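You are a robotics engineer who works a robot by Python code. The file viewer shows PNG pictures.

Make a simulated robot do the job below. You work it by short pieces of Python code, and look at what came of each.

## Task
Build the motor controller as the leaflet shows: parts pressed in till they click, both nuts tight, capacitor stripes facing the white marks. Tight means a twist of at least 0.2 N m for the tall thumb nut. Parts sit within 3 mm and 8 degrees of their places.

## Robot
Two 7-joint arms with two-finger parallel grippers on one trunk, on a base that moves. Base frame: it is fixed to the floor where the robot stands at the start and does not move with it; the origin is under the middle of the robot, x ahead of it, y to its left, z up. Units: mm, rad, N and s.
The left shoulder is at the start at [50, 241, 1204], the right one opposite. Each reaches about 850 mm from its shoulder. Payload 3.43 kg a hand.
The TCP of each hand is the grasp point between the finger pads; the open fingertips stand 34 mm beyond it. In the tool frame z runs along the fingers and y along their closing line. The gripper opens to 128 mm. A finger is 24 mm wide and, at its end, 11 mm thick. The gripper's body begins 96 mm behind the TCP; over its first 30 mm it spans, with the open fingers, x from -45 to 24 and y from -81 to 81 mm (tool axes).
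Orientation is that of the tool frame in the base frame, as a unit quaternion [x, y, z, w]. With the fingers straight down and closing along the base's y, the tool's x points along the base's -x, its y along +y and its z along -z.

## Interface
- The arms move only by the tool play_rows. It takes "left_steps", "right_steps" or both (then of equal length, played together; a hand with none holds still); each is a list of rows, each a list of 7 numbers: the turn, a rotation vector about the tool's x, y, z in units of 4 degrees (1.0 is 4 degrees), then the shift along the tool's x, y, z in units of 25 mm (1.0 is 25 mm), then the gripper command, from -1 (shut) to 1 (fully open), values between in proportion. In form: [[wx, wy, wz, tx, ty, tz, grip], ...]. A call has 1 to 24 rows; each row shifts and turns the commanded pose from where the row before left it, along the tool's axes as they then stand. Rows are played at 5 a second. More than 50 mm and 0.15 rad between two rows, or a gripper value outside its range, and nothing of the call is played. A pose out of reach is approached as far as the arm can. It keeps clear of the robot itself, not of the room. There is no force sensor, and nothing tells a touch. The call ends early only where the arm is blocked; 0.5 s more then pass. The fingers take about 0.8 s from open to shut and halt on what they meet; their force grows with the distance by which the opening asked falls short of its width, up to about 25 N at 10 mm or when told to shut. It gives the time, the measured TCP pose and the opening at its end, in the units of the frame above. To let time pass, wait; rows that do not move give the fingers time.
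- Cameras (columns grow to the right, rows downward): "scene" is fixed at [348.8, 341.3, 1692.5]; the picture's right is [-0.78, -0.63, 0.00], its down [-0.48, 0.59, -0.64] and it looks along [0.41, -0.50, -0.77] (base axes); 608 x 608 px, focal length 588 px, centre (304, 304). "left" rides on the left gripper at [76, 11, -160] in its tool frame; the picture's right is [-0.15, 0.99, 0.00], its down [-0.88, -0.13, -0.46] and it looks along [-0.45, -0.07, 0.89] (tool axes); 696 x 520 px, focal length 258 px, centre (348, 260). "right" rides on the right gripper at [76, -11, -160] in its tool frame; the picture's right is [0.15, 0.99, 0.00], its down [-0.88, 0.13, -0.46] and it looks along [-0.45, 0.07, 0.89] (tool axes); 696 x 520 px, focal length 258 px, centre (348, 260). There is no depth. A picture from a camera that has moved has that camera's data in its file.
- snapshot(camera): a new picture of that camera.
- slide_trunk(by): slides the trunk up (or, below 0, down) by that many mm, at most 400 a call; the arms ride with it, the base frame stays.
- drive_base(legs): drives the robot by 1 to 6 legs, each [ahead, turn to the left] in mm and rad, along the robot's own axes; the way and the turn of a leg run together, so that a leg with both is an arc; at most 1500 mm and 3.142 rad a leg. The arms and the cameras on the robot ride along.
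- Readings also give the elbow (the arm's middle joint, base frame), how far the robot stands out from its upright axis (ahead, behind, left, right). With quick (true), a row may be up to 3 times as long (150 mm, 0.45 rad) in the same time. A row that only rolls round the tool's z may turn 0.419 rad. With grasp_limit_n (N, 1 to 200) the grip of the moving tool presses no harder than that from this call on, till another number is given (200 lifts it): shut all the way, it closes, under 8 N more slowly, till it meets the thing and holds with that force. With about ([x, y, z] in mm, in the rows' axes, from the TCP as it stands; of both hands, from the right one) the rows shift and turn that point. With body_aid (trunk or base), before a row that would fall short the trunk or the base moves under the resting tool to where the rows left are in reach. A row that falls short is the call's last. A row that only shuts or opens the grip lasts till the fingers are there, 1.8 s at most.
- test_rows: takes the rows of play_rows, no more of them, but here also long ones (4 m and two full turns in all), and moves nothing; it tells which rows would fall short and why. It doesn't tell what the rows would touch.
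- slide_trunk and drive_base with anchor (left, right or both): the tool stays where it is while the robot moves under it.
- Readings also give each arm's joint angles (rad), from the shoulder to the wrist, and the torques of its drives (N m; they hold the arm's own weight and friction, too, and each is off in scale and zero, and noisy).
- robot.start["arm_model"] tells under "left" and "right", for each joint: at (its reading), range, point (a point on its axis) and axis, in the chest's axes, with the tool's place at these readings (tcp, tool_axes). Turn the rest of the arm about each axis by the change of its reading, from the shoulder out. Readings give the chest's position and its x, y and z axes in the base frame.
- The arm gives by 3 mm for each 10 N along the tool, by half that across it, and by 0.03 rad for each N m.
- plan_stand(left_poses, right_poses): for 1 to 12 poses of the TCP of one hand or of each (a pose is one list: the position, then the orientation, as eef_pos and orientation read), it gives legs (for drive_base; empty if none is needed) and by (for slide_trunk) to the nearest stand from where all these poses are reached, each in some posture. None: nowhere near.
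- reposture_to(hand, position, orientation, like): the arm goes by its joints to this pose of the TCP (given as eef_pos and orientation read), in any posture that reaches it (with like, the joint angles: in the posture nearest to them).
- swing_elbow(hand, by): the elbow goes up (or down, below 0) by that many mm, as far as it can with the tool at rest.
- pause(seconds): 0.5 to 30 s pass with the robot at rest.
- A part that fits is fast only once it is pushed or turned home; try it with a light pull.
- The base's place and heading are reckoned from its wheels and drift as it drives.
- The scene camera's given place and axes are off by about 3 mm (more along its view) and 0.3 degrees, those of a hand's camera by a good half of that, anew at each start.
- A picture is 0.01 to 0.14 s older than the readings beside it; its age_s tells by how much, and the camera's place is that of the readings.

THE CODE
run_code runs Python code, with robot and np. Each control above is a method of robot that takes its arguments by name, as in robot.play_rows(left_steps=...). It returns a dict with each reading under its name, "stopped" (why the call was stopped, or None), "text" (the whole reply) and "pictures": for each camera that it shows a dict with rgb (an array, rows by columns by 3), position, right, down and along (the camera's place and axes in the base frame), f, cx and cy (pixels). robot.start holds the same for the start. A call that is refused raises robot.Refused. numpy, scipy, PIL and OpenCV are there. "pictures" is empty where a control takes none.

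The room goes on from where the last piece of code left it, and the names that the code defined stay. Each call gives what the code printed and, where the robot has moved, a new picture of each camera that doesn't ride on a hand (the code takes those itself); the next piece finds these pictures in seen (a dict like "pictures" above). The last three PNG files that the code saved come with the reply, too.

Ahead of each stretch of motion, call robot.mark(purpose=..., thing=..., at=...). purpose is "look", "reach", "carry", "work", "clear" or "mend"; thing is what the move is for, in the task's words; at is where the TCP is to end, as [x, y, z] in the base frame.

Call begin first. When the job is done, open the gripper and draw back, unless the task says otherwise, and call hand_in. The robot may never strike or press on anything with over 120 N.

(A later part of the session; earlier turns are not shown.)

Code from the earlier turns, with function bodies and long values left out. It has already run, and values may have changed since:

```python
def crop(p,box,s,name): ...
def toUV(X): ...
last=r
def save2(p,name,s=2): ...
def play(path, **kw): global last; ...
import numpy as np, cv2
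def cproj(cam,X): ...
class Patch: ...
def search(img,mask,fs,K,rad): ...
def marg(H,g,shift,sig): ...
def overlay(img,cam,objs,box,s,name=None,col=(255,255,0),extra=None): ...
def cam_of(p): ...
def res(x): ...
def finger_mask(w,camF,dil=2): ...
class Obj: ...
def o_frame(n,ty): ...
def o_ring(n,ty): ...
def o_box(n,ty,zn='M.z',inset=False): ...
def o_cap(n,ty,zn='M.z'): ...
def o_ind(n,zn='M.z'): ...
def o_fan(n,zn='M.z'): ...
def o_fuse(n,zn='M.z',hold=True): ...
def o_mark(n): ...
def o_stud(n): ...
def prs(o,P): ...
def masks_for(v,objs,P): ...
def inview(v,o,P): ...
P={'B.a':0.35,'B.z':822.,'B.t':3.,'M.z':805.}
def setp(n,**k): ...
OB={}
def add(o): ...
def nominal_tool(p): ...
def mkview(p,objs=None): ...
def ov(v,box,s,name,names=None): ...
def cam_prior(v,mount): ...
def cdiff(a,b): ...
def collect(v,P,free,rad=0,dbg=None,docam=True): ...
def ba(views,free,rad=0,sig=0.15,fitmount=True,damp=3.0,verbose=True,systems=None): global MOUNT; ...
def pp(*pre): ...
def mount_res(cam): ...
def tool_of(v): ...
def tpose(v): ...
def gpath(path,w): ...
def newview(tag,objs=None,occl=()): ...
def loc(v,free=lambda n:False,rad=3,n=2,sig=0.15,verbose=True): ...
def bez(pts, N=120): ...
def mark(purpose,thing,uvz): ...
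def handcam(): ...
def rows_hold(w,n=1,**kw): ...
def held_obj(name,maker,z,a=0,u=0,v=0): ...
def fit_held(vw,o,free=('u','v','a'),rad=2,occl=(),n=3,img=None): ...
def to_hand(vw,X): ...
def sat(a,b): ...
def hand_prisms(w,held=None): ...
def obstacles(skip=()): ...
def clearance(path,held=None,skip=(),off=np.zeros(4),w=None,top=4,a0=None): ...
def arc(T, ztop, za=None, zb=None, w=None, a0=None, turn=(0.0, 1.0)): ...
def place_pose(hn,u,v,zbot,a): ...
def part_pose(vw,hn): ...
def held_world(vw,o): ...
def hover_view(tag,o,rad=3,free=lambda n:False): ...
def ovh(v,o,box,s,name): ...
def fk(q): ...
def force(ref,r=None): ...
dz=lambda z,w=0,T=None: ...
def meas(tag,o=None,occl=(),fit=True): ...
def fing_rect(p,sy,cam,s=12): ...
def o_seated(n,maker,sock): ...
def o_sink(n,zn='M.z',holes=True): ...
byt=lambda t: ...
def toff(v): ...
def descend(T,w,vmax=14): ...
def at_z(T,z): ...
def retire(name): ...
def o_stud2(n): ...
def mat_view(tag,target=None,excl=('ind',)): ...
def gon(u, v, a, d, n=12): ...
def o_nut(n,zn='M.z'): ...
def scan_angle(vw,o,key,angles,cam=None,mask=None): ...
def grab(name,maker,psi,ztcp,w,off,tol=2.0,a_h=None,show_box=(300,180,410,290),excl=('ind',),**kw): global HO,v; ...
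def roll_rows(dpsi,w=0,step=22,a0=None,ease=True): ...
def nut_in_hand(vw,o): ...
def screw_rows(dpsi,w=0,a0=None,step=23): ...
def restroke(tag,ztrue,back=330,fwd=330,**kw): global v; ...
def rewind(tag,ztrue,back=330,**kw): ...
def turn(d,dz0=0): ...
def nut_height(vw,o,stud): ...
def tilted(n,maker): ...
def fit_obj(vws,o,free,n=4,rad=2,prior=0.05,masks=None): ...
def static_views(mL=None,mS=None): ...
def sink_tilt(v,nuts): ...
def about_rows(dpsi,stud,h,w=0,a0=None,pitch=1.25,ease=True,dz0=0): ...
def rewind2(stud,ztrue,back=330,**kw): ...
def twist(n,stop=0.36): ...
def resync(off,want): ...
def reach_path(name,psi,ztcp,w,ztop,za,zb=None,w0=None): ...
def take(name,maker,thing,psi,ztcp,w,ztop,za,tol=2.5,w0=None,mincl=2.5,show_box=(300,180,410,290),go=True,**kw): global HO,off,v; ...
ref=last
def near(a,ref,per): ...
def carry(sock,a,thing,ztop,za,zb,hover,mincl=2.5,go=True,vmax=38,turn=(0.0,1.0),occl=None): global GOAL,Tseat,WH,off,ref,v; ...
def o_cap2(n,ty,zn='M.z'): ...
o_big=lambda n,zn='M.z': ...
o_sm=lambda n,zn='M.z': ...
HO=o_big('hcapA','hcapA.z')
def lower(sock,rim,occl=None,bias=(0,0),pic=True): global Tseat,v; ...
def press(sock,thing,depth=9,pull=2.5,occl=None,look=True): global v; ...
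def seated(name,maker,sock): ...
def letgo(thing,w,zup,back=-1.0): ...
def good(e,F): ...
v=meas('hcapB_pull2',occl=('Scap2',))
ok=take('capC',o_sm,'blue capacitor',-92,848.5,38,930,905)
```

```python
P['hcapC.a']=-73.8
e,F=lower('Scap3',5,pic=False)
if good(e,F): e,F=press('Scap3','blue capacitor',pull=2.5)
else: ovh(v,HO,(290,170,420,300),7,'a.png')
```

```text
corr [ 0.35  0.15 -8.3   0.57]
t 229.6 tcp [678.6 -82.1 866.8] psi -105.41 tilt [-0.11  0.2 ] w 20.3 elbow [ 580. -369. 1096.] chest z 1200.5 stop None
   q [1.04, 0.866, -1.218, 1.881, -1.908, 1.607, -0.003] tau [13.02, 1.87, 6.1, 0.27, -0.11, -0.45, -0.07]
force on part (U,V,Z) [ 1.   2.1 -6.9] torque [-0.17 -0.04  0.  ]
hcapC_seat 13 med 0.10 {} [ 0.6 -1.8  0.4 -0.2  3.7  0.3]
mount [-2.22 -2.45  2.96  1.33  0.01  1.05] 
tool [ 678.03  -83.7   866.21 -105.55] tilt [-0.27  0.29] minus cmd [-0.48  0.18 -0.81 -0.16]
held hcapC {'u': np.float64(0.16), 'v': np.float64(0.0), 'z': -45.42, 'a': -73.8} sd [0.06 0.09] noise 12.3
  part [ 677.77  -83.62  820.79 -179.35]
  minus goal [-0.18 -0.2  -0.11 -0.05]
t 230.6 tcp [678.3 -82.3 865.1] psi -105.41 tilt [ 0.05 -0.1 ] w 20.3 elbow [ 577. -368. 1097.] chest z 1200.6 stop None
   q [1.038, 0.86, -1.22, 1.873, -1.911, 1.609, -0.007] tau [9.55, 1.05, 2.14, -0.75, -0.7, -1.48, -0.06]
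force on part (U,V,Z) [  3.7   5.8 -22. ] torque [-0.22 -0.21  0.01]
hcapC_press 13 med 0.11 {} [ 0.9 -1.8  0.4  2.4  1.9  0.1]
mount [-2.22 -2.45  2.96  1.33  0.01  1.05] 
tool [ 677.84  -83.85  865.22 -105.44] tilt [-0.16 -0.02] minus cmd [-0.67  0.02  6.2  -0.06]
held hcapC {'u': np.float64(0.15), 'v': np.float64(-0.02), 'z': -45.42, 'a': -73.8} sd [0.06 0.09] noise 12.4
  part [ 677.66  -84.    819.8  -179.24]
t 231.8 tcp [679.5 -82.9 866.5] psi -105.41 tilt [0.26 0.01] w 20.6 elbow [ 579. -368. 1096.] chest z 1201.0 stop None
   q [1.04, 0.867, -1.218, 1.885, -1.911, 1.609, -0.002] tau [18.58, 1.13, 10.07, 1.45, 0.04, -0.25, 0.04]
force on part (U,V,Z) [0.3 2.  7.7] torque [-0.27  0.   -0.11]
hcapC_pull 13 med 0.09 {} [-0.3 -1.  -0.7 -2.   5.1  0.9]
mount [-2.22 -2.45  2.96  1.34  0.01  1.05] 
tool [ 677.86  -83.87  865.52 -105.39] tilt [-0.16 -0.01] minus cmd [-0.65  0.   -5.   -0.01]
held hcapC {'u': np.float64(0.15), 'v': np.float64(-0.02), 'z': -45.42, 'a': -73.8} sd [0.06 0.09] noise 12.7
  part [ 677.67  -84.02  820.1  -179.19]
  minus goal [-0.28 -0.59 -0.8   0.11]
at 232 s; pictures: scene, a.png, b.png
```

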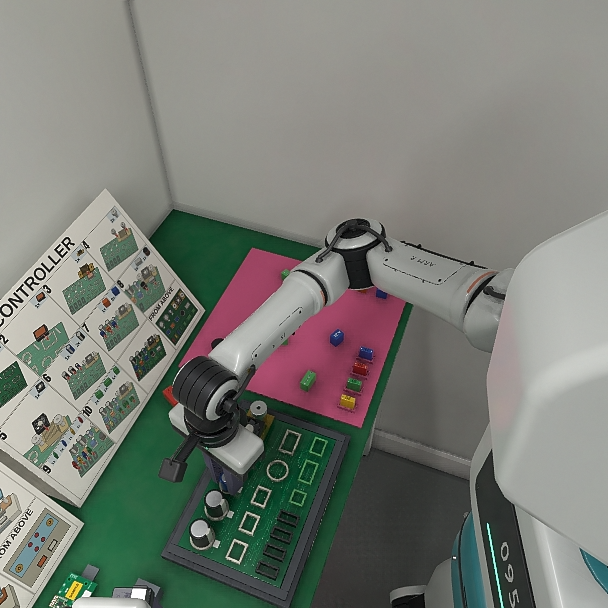

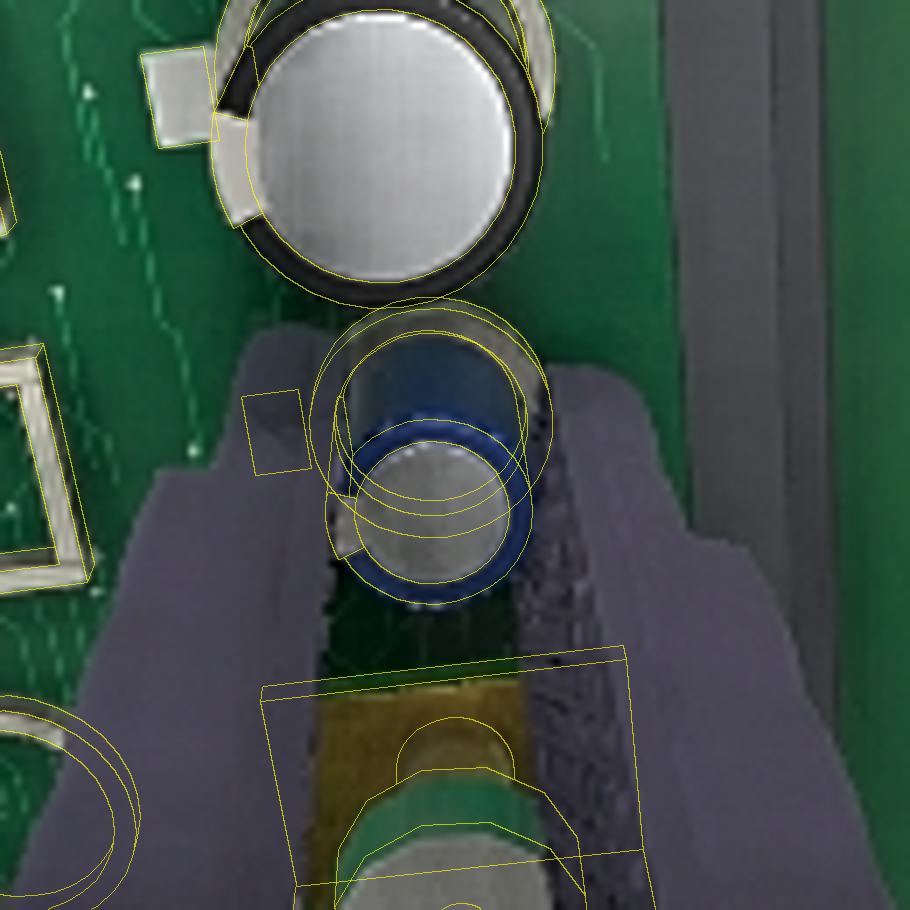

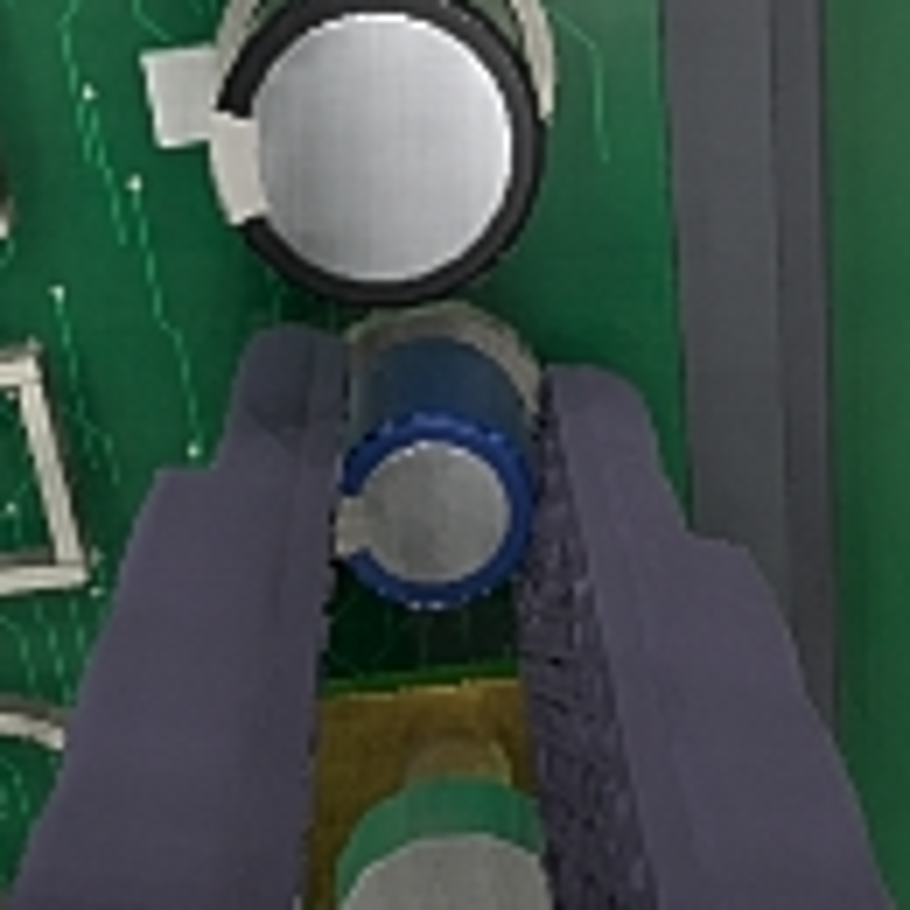

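```python
vs=[byt(t) for t in('hcapC_hover','hcapC_seat','hcapC_press','hcapC_pull')]
save2(vs[0]['p'],'a.png')
old={k:P[k] for k in P if k.startswith('capA.') or k.startswith('capB.')}
for w_ in vs:
    for n in('capA','capB'):
        OB[n].names.append(n+'.z') if n+'.z' not in OB[n].names else None
for it in range(3): ba(vs,lambda n:n in('capA.u','capA.v','capA.z','capB.u','capB.v','capB.z','capB.a'),rad=0,fitmount=False,verbose=it==2)
pp('capA','capB');print(old)
for w_ in vs: print(w_['tag'],tpose(w_)[0].round(2))
```

```text
hcapC_hover 13 med 0.09 {} [-0.  -1.6  0.8 -0.3  0.5 -0.2]
hcapC_seat 13 med 0.08 {} [ 0.  -1.6  0.6 -1.1  1.   0.5]
hcapC_press 13 med 0.12 {} [ 0.5 -1.6  0.6  1.6 -0.1  0.4]
hcapC_pull 13 med 0.08 {} [-0.8 -0.8 -0.6 -3.1  3.   1.2]
mount [-2.22 -2.45  2.96  1.34  0.01  1.05] max step 0.57
capA: u=677.14 v=2.31 a=182.68 z=820.31 | capB: u=677.36 v=-43.58 a=-181.28 z=823.10
{'capA.u': np.float64(677.1377190756327), 'capA.v': np.float64(2.1042288092684296), 'capA.a': np.float64(182.6763992069915), 'capB.u': 677.7412780733172, 'capB.v': -43.750775993252745, 'capB.a': -179.5870312801356, 'capA.z': 820.0375013885565, 'capB.z': 821.6159260612637}
hcapC_hover [ 677.74  -83.55  874.86 -106.06]
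hcapC_seat [ 677.92  -83.63  866.47 -105.53]
hcapC_press [ 677.75  -83.78  865.42 -105.42]
hcapC_pull [ 677.79  -83.78  865.75 -105.37]
at 232 s; pictures: a.png
```

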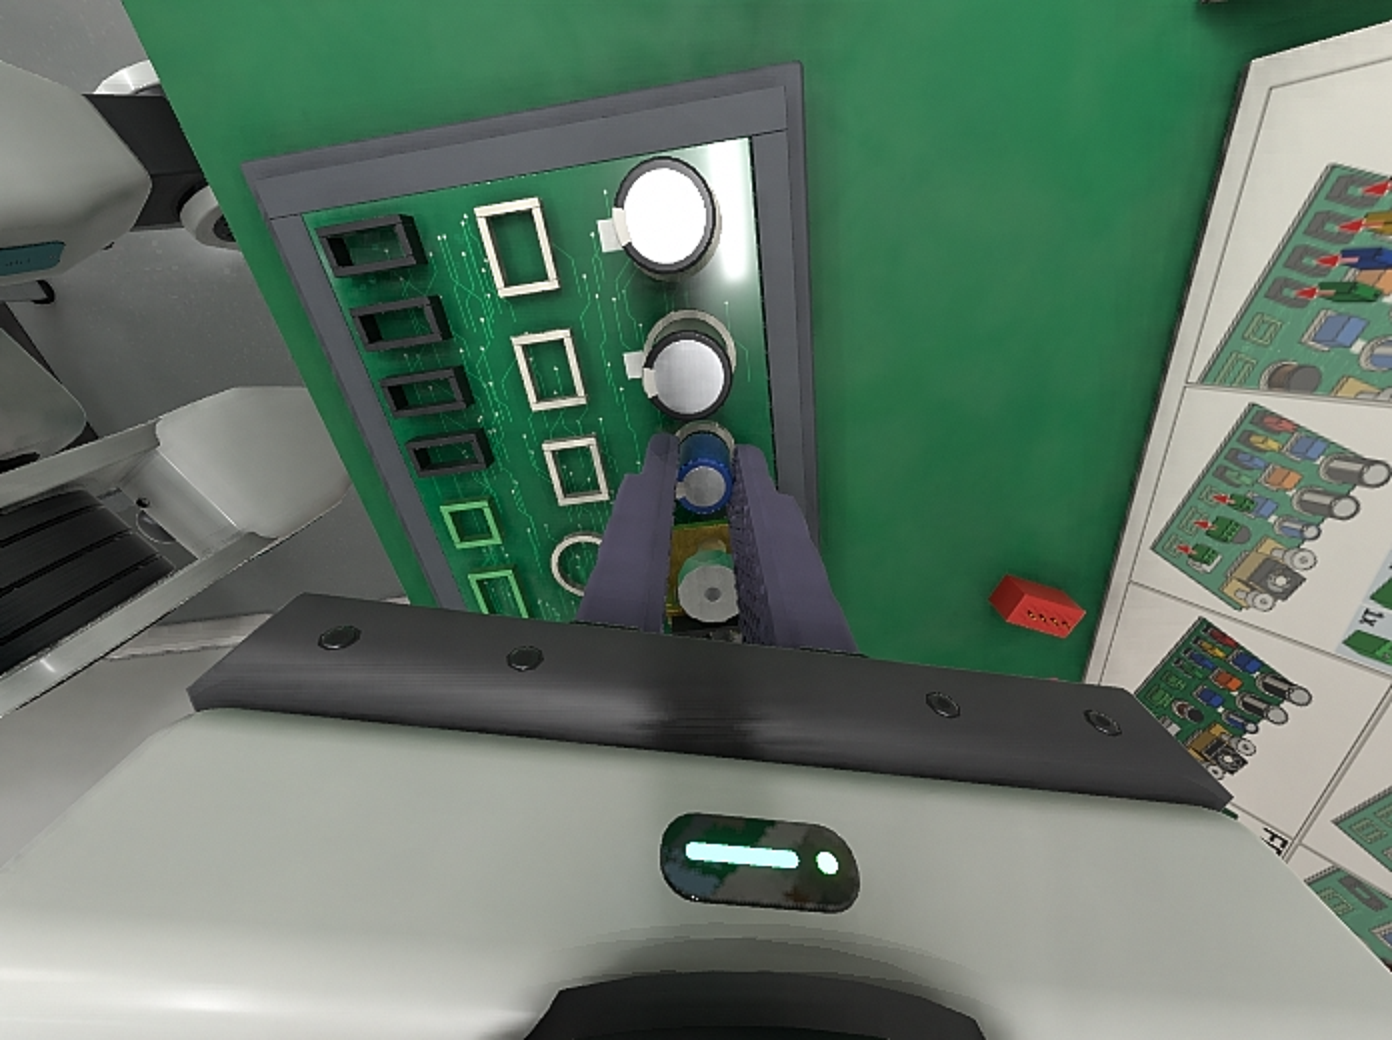

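```python
print('chip mat/board',tpose(byt('chip_grip'))[0][2],tpose(byt('chip_in'))[0][2])
P.update(old)
for it in range(2): ba(vs[:3],lambda n:n in('capA.u','capA.v','capB.u','capB.v','capB.a'),rad=0,fitmount=False,verbose=False)
pp('capA','capB')
st=static_views()
for w_ in st:
    w_['objs']=w_['objs']+['capA','capB'];w_['occl']=[n for n in w_['occl'] if n not in('capA','capB')]
for w_ in st:
    P['capA.z']=P['capB.z']=820.5
    for it in range(4): ba([w_],lambda n:n in('capA.z','capB.z'),rad=0,fitmount=False,verbose=it==3)
    print(w_['tag'],P['capA.z'],P['capB.z'])
for w_,nm in zip(st,('a.png','b.png')):
    c_=cproj(w_['cam'],np.array([[670,-22,840.]]))[0];box=(int(c_[0]-40),int(c_[1]-40),int(c_[0]+40),int(c_[1]+40))
    ov(w_,box,12,nm)
```

```text
chip mat/board 840.3052601409114 858.3673491165639
capA: u=677.13 v=2.34 a=182.68 z=820.04 | capB: u=677.38 v=-43.80 a=-181.06 z=821.62
left 14 med 0.11 {} [ 1.3 -0.8  0.   0.1  3.3  1.7]
mount [-2.22 -2.45  2.96  1.34  0.01  1.04] max step 0.25
left 822.6248554820309 821.1475876337953
scene 14 med 0.06 {} [-0.6  0.6 -2.2 -2.   0.2  1.9]
mount [-2.22 -2.45  2.96  1.34  0.    1.04] max step 0.11
scene 822.7642872760473 821.8150355607052
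at 232 s; pictures: a.png, b.png
```

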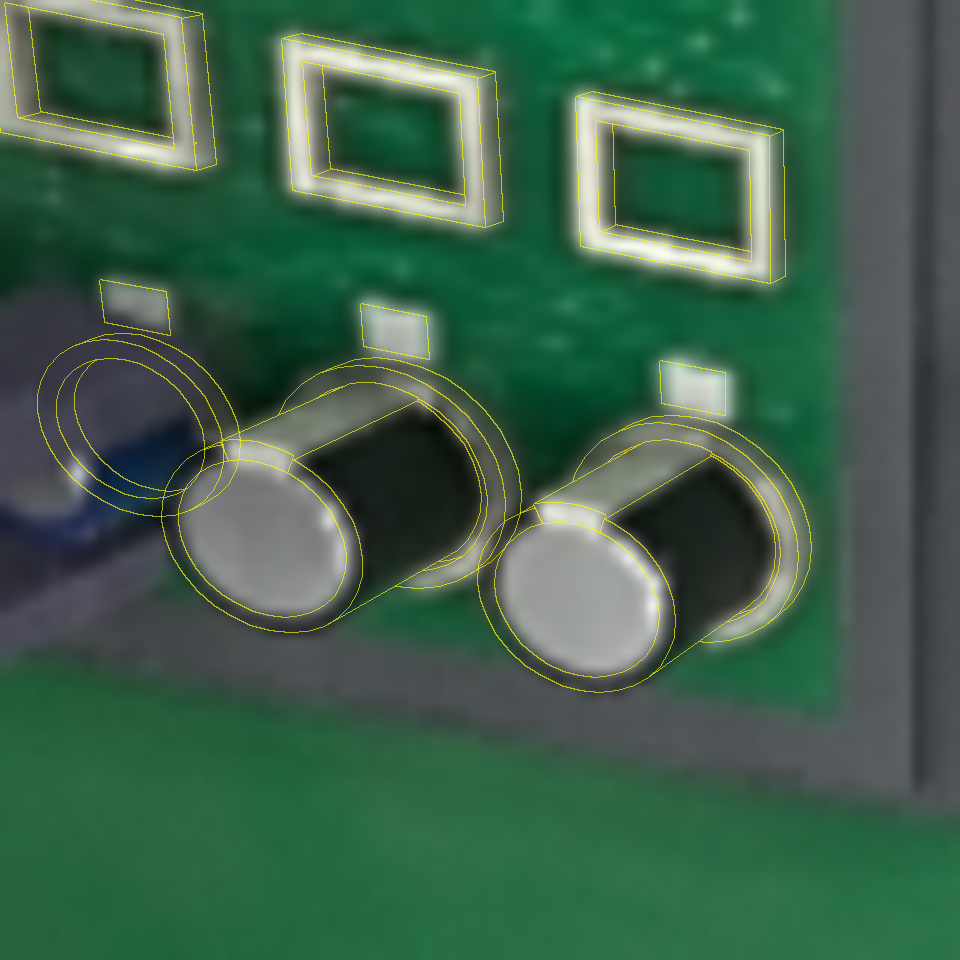

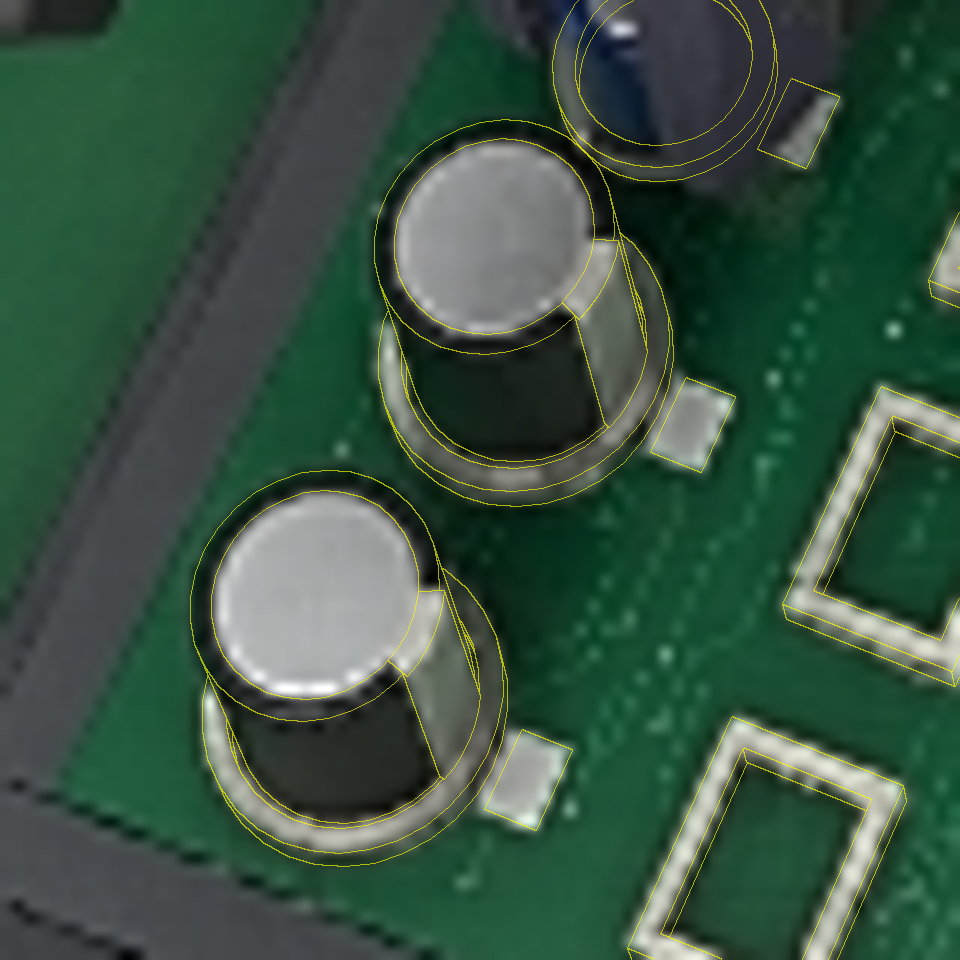

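```python
P['capA.z']=P['capB.z']=821.0
for n in('capA','capB'):
    if n+'.z' in OB[n].names[-1:]: pass
print([np.round(o[1],0).tolist() for o in obstacles() if o[0]=='wall'])
r_=fk(last['right_joint angles']);print([np.shape(x) for x in r_]);print(np.round(r_[0],3),np.round(r_[1],3))
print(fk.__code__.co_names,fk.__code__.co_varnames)
print([k for k in last if k!='text'])
print(last['right_elbow'] if 'right_elbow' in last else None)
am=robot.start['arm_model']['right'];print(am if len(str(am))<2500 else str(am)[:2500])
```

```text
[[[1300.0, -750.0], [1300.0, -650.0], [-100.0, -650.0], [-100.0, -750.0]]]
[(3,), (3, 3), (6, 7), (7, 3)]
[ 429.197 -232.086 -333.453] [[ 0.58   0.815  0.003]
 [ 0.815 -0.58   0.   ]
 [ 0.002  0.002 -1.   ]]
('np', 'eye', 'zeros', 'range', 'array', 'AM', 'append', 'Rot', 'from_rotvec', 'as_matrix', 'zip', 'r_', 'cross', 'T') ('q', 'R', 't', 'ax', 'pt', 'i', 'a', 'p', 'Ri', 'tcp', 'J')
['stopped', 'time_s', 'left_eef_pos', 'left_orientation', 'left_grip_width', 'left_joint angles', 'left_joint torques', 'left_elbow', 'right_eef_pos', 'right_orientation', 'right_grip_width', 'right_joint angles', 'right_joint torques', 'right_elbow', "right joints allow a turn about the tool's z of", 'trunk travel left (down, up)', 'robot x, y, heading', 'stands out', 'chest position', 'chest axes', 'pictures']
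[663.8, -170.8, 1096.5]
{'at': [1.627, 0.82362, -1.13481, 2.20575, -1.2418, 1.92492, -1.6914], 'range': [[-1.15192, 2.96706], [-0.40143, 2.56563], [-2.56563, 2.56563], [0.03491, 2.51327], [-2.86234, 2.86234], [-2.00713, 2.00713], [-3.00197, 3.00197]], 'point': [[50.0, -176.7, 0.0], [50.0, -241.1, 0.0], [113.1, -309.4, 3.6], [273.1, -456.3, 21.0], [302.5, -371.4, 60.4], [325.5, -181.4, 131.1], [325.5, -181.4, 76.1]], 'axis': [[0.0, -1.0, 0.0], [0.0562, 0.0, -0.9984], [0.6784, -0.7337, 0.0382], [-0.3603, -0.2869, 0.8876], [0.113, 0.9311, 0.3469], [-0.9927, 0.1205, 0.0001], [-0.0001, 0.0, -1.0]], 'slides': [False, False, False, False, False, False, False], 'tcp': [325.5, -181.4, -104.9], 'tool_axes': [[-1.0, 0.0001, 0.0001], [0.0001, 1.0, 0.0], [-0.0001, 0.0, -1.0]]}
at 232 s; pictures: none, as the robot has not moved
```

```python
ch=np.array(last['chest position']);ax_=last['chest axes'];print(ch,ax_)
Rc=np.array(ax_ if not isinstance(ax_,dict) else list(ax_.values())).T
Sh=toUV(ch+Rc@np.array([50,-241.1,0]));print('shoulder',Sh.round(0))
def circle(tcp,E=None):
    W=np.array(tcp,float)+[0,0,236];d=np.linalg.norm(W-Sh);n=(W-Sh)/d
    a_=(L1_**2-L2_**2+d*d)/(2*d);r=np.sqrt(L1_**2-a_**2);c=Sh+a_*n
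    up=np.array([0,0,1.])-n*n[2];up/=np.linalg.norm(up);out=np.cross(n,up)
    if E is not None: x=np.array(E)-c;return np.degrees(np.arctan2(x@up,x@out)),r
    return lambda s:c+r*(np.cos(np.radians(s))*out+np.sin(np.radians(s))*up)
L1_=np.linalg.norm(np.array([273.1,-456.3,21.0])-[50,-241.1,0]);L2_=np.linalg.norm(np.array([273.1,-456.3,21.0])-[325.5,-181.4,131.1]);print(L1_,L2_)
for t,E in [((671,-531,850),(408,-521,1225)),((743,-458,848),(462,-498,1183)),((813,-380,849),(524,-448,1133)),((676,-160,894),(545,-430,1128))]: print(t,np.round(circle(t,E),0))
for t in[(612,-557,847),(571,-557,847),(571,-557,930),(555,-400,850)]:
    f_=circle(t);print(t,[f_(s).round(0).tolist() for s in(0,15,30,45,60)])
```

```text
[ 190.3   48.9 1201. ] [[0.7876, 0.6161, -0.0005], [-0.6161, 0.7876, 0.0003], [0.0006, 0.0, 1.0]]
shoulder [ 326. -222. 1201.]
310.68577373288275 300.72874821007713
(671, -531, 850) [ 27. 191.]
(743, -458, 848) [ 14. 180.]
(813, -380, 849) [ -3. 156.]
(676, -160, 894) [ -8. 246.]
(612, -557, 847) [[318.0, -526.0, 1140.0], [332.0, -532.0, 1191.0], [356.0, -529.0, 1238.0], [388.0, -516.0, 1279.0], [425.0, -495.0, 1310.0]]
(571, -557, 847) [[278.0, -523.0, 1140.0], [293.0, -531.0, 1194.0], [319.0, -529.0, 1244.0], [354.0, -519.0, 1287.0], [395.0, -500.0, 1320.0]]
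(571, -557, 930) [[272.0, -527.0, 1183.0], [281.0, -527.0, 1240.0], [302.0, -517.0, 1294.0], [333.0, -499.0, 1340.0], [372.0, -474.0, 1376.0]]
(555, -400, 850) [[286.0, -524.0, 1140.0], [311.0, -532.0, 1203.0], [346.0, -526.0, 1262.0], [387.0, -505.0, 1313.0], [433.0, -471.0, 1351.0]]
at 232 s; pictures: none, as the robot has not moved
```

```python
o_rel=lambda n,zn='M.z':o_box(n,'rel',zn)
seated('capC',o_sm,'Scap3');P['capC.z']=821.0
pp('relO','relB1','relB2','rel')
letgo('blue capacitor',30,915,back=-1)
ok=take('relO',o_rel,'orange relay',P['relO.a']-90,847.5,30,932,915)
print(ok)
crop(v['p'],(300,180,410,290),8,'b.png')
```

```text
relB1: u=570.83 v=-556.74 a=4.13 | relO: u=612.37 v=-556.94 a=1.33 | relB2: u=617.08 v=-415.40 a=66.70 | rel: l=21.20 w=15.21 h=23.07
t 232.7 tcp [678.7 -81.6 866.6] psi -105.41 tilt [ 0.16 -0.05] w 29.7 elbow [ 578. -365. 1096.] chest z 1201.1 stop None
   q [1.04, 0.864, -1.22, 1.883, -1.913, 1.611, -0.002] tau [14.09, 1.98, 6.36, 0.73, -0.08, -0.19, -0.04]
clear [('capC', (3.5, 'finger', 0)), ('relO', (4.4, 'finger', 19)), ('relB1', (4.6, 'finger', 19)), ('sink', (10.5, 'finger', 0)), ('capB', (10.6, 'finger', 0)), ('jig', (12.1, 'finger', 0))]
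t 237.1 tcp [ 612.3 -557.2  847.8] psi -88.53 tilt [0.02 0.16] w 29.7 elbow [ 363. -527. 1249.] chest z 1201.5 stop None
   q [0.951, 1.909, -1.588, 1.583, -1.34, 0.969, -1.648] tau [0.62, 10.6, 5.17, -1.63, 0.0, -0.17, -0.08]
relO_pre 3 med 0.06 {} [-0.8  0.7  1.   1.2  0.7  1.5]
mount [-2.22 -2.45  2.96  1.34  0.    1.04] max step 0.41
tool [ 611.83 -556.27  847.64  -88.49] tilt [0.12 0.31] minus cmd [-0.44  2.16 -1.36  0.28]
relO [np.float64(612.42), np.float64(-556.89), np.float64(0.48)] moved [np.float64(0.05), np.float64(0.05), np.float64(-0.85)] seen
in hand frame [  0.87   0.48 -44.26]
t 237.6 tcp [ 611.7 -556.3  848.2] psi -88.46 tilt [0.02 0.16] w 21.1 elbow [ 364. -526. 1251.] chest z 1201.5 stop None
   q [0.949, 1.909, -1.588, 1.587, -1.342, 0.967, -1.644] tau [0.76, 11.36, 5.92, -1.48, 0.06, -0.17, -0.05]
tool [ 611.5  -555.27  847.3   -88.48] tilt [0.15 0.31] minus cmd [-0.77  3.17 -1.7   0.29]
held hrelO {'u': np.float64(2.68), 'v': np.float64(-0.38), 'z': -44.31, 'a': np.float64(90.08)} sd [0.11 0.46 1.09] noise 6.7
True
at 238 s; pictures: scene, a.png, b.png
```

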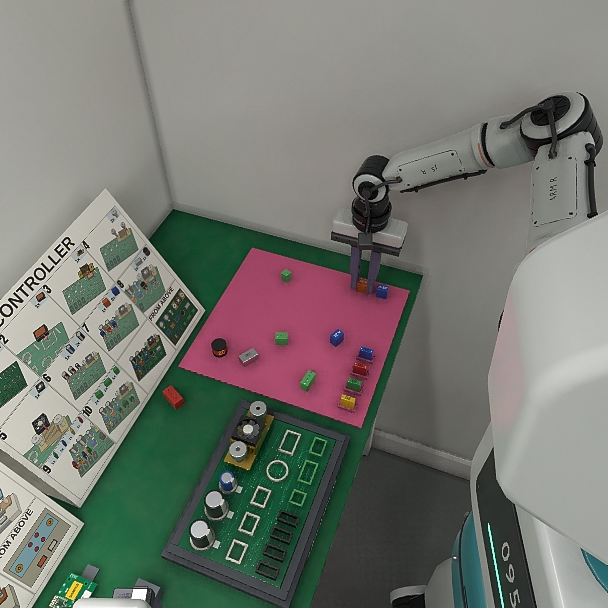

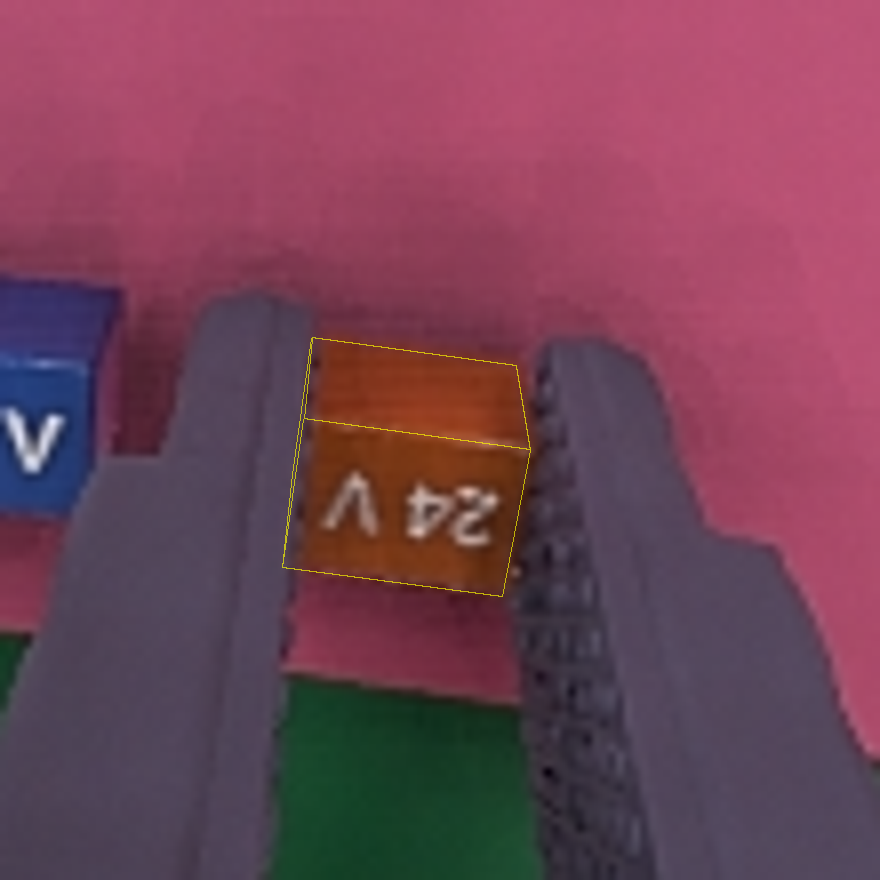

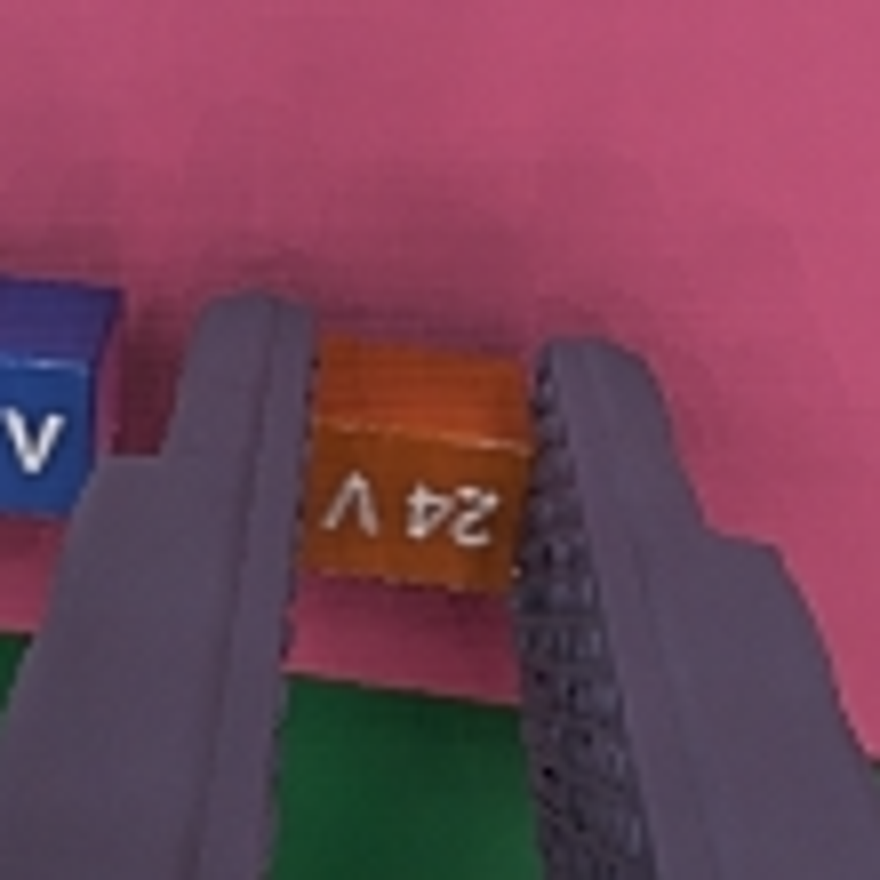

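```python
_fit_held0=fit_held
FREE=None
def fit_held(vw,o,free=('u','v','a'),**kw):
    if FREE is not None: free=tuple(k for k in free if k in FREE)
    return _fit_held0(vw,o,free=free,**kw)
FREE=('u',);P['hrelO.v']=0.;P['hrelO.a']=90.
fit_held(v,HO)
print(carry('Srel2',90.4,'orange relay',915,878,885,9))
```

```text
held hrelO {'u': np.float64(2.73), 'v': 0.0, 'z': -44.31, 'a': 90.0} sd [0.1] noise 6.6
20 rows to [620.3 -41.7 866.2   0.3   0. ]
clear [('Srel2', (3.7, 'held', 19)), ('jig', (8.0, 'held', 18)), ('relB1', (8.7, 'finger', 0)), ('Srel1', (13.5, 'finger', 18)), ('Srel3', (13.5, 'finger', 18)), ('fan', (21.5, 'finger', 12))]
t 241.8 tcp [618.3 -40.6 872.8] psi 0.64 tilt [ 0.11 -0.02] w 21.1 elbow [ 591. -338. 1089.] chest z 1199.4 stop None
   q [1.093, 0.775, -1.312, 2.026, -1.911, 1.639, -1.606] tau [13.34, 1.71, 6.54, 0.66, -0.04, -0.29, -0.1]
hrelO_hover 15 med 0.14 {'can': 1.1, 't4': 0.9} [ 0.  -1.2  1.4  1.4 -1.1  0.4]
mount [-2.22 -2.45  2.96  1.34  0.    1.04] 
tool [618.45 -41.36 873.19   0.52] tilt [0.01 0.05] minus cmd [-1.84  0.32 -2.02  0.27]
held hrelO {'u': np.float64(2.16), 'v': 0.0, 'z': -44.31, 'a': 90.0} sd [0.1] noise 9.1
part [620.61 -41.3  828.88  90.52] goal [622.83 -40.96 820.9   90.4 ]
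True
at 242 s; pictures: scene, a.png, b.png
```

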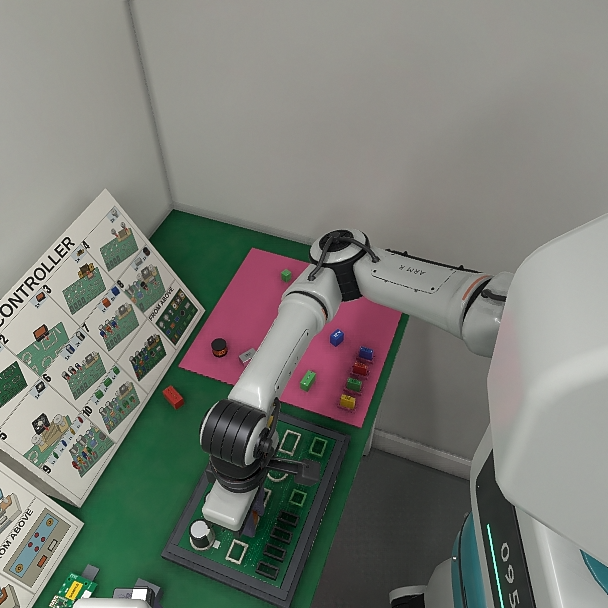

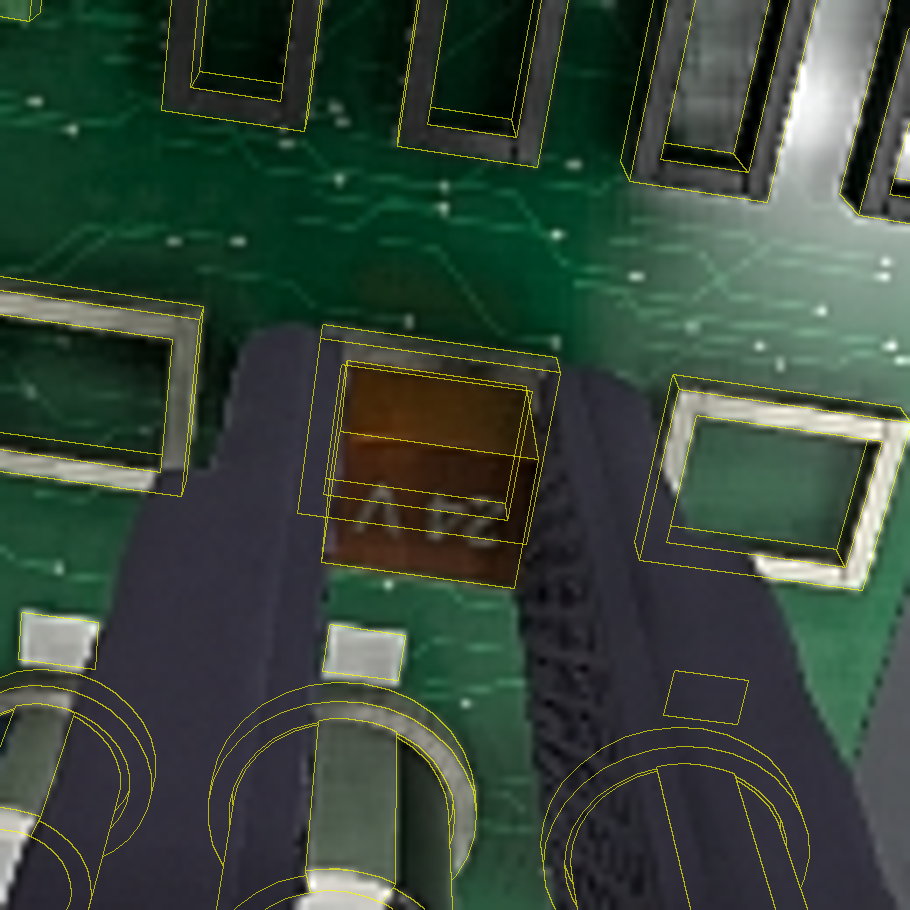

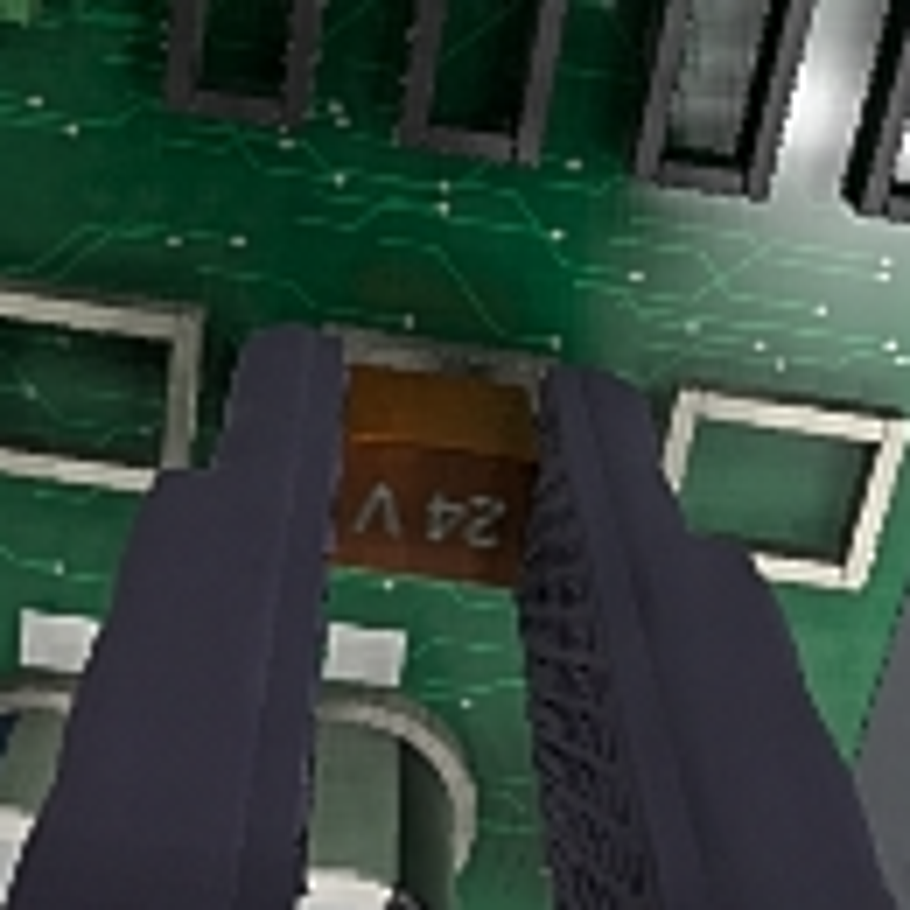

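```python
P['hrelO.u']=2.35
e,F=lower('Srel2',5,pic=False)
if good(e,F): e,F=press('Srel2','orange relay',pull=2.3)
else: ovh(v,HO,(290,170,420,300),7,'a.png');crop(v['p'],(290,170,420,300),7,'b.png')
```

```text
corr [ 2.02  0.34 -7.98 -0.12]
t 242.9 tcp [621.6 -39.5 864.9] psi 0.53 tilt [0. 0.] w 21.1 elbow [ 590. -339. 1093.] chest z 1199.4 stop None
   q [1.08, 0.771, -1.321, 2.009, -1.927, 1.623, -1.614] tau [13.09, 0.49, 5.52, 0.62, -0.07, -0.24, -0.1]
force on part (U,V,Z) [-0.5  0.6 -2.2] torque [-0.16 -0.11  0.01]
hrelO_seat 15 med 0.18 {'can': 0.9, 't4': 0.8} [-0.5 -0.7  0.7  0.8 -0.3  0.3]
mount [-2.22 -2.45  2.96  1.34  0.    1.04] 
tool [620.69 -40.92 865.27   0.43] tilt [-0.06  0.09] minus cmd [-1.62  0.42 -0.97  0.3 ]
held hrelO {'u': np.float64(2.48), 'v': 0.0, 'z': -44.31, 'a': 90.0} sd [0.1] noise 8.2
  part [623.12 -40.83 820.95  90.43]
  minus goal [0.29 0.13 0.05 0.03]
t 243.8 tcp [621.  -40.1 864.4] psi 0.53 tilt [0.13 0.1 ] w 21.1 elbow [ 592. -337. 1092.] chest z 1199.1 stop None
   q [1.079, 0.77, -1.323, 2.005, -1.932, 1.618, -1.618] tau [8.07, 0.78, 1.38, -0.38, -0.21, -1.14, -0.07]
force on part (U,V,Z) [ -0.1   3.8 -18.9] torque [-0.04 -0.2  -0.02]
hrelO_press 15 med 0.21 {'can': 0.9, 't4': 0.7} [-0.5 -1.2  0.1  1.5 -0.7 -1.5]
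mount [-2.22 -2.45  2.96  1.34 -0.    1.04] 
tool [620.87 -41.05 864.26   0.46] tilt [0.11 0.16] minus cmd [-1.45  0.29  6.03  0.33]
held hrelO {'u': np.float64(2.52), 'v': 0.0, 'z': -44.31, 'a': 90.0} sd [0.11] noise 8.2
  part [623.48 -40.9  819.96  90.46]
t 244.8 tcp [621.2 -40.3 865.8] psi 0.42 tilt [-0.16  0.49] w 21.1 elbow [ 590. -337. 1090.] chest z 1198.1 stop None
   q [1.08, 0.777, -1.319, 2.012, -1.923, 1.618, -1.618] tau [16.23, 1.8, 9.21, 1.3, -0.01, -0.01, -0.1]
force on part (U,V,Z) [ 0.1 -1.2  9.6] torque [-0.    0.06 -0.  ]
hrelO_pull 15 med 0.17 {'Scan': 0.6, 'can': 1.2, 't4': 0.9} [-0.7  0.2 -0.8 -5.2 -0.5  0.6]
mount [-2.22 -2.45  2.96  1.34 -0.    1.04] 
tool [621.03 -41.13 864.32   0.4 ] tilt [-0.12  0.21] minus cmd [-1.28  0.21 -5.21  0.27]
held hrelO {'u': np.float64(2.52), 'v': 0.0, 'z': -44.31, 'a': 90.0} sd [0.11] noise 7.8
  part [623.45 -40.95 820.01  90.4 ]
  minus goal [ 0.63  0.01 -0.9   0.  ]
at 245 s; pictures: scene, a.png, b.png
```

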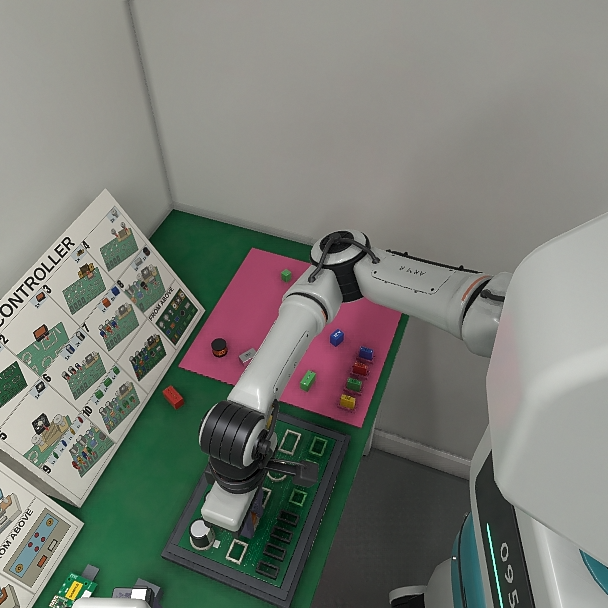

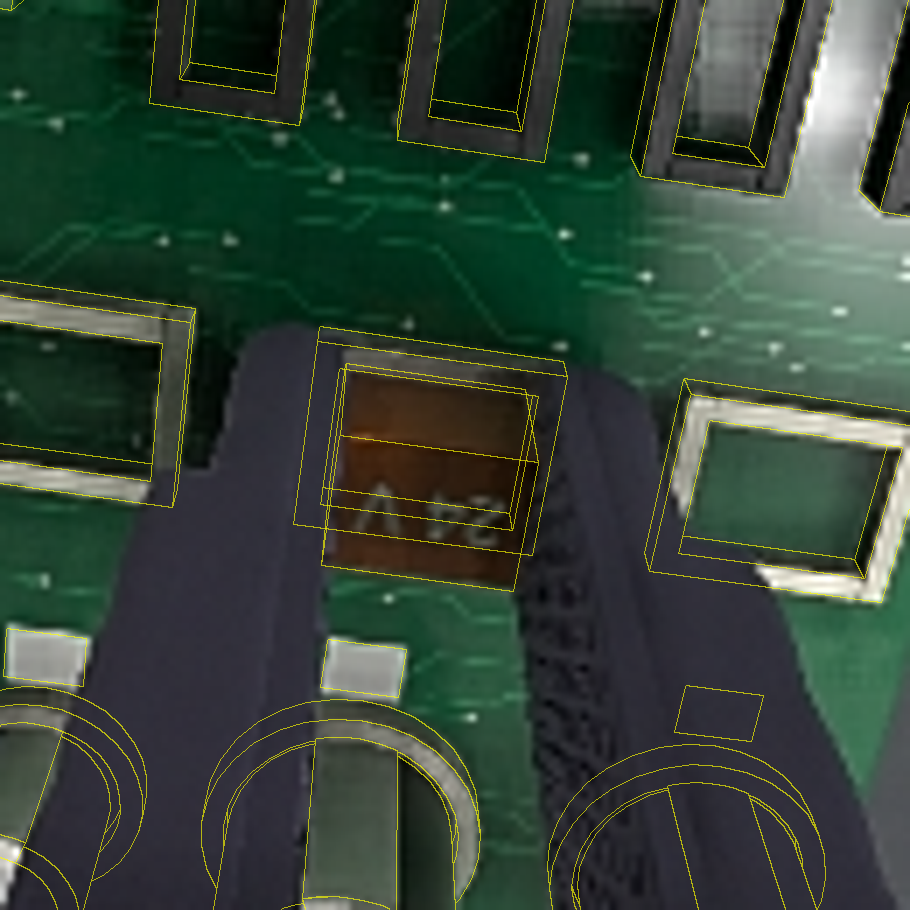

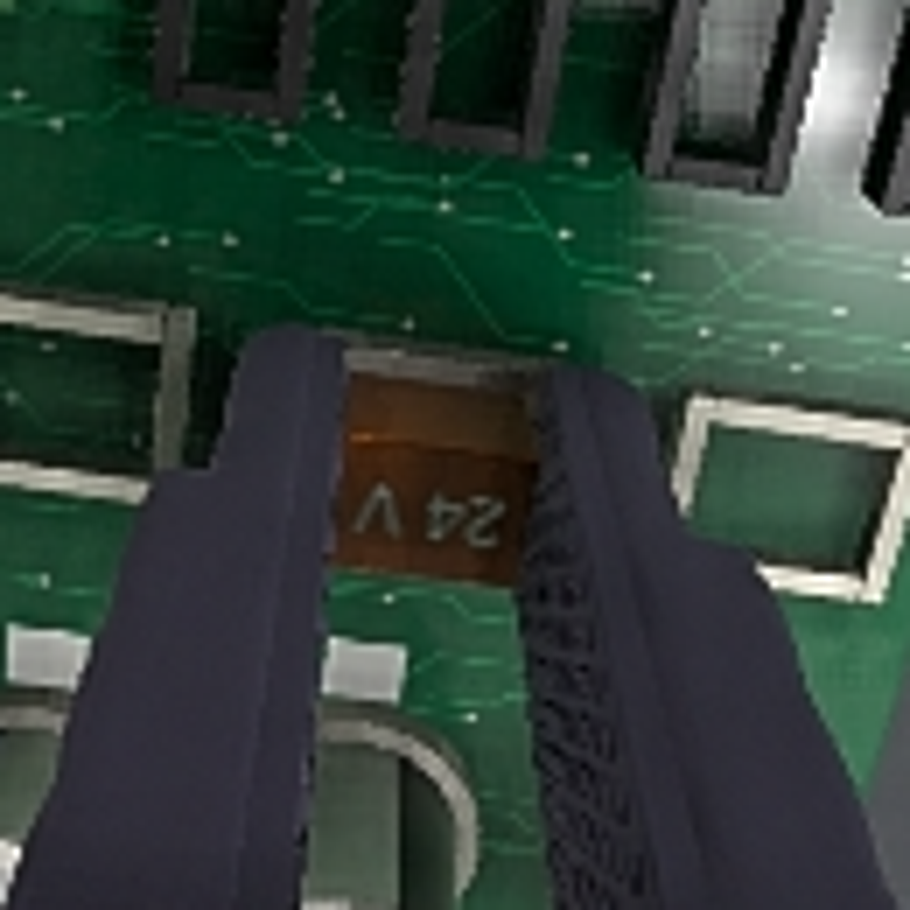

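```python
vs2=[byt(t) for t in('hcapB_hover','hcapB_seat','hcapC_hover','hcapC_seat','hrelO_hover','hrelO_seat','hrelO_press')]
fr=lambda n:n.split('.')[0] in('capA','capB','capC') and n.split('.')[1] in 'uvza'
for it in range(5): ba(vs2,fr,rad=0,fitmount=False,verbose=it==4)
pp('capA','capB','capC')
ov(byt('hrelO_seat'),(230,230,470,350),5,'a.png')
```

```text
hcapB_hover 6 med 0.09 {} [ 0.2 -0.3  0.3 -0.4  1.4  4.5]
hcapB_seat 7 med 0.09 {} [ 0.5 -1.   1.2 -3.9  2.2  1.8]
hcapC_hover 13 med 0.10 {} [-0.1 -1.4  0.8 -0.8  0.4 -0.1]
hcapC_seat 13 med 0.10 {} [-0.1 -1.4  0.6 -1.8  0.5  0.9]
hrelO_hover 15 med 0.13 {'can': 0.9, 't4': 0.7} [-0.2 -1.4  1.5  2.2 -2.   0.9]
hrelO_seat 15 med 0.16 {'can': 0.9, 't4': 0.6} [-0.6 -0.9  0.8  1.3 -0.9  0.6]
hrelO_press 15 med 0.14 {'can': 0.8} [-0.5 -1.2  0.2  1.6 -0.9 -1.1]
mount [-2.22 -2.45  2.96  1.34 -0.01  1.04] max step 0.16
capA: u=677.48 v=2.31 a=183.00 z=821.93 | capB: u=677.29 v=-43.59 a=-181.05 z=822.54 | capC: u=677.70 v=-83.98 a=-179.17 z=821.00
at 245 s; pictures: a.png
```

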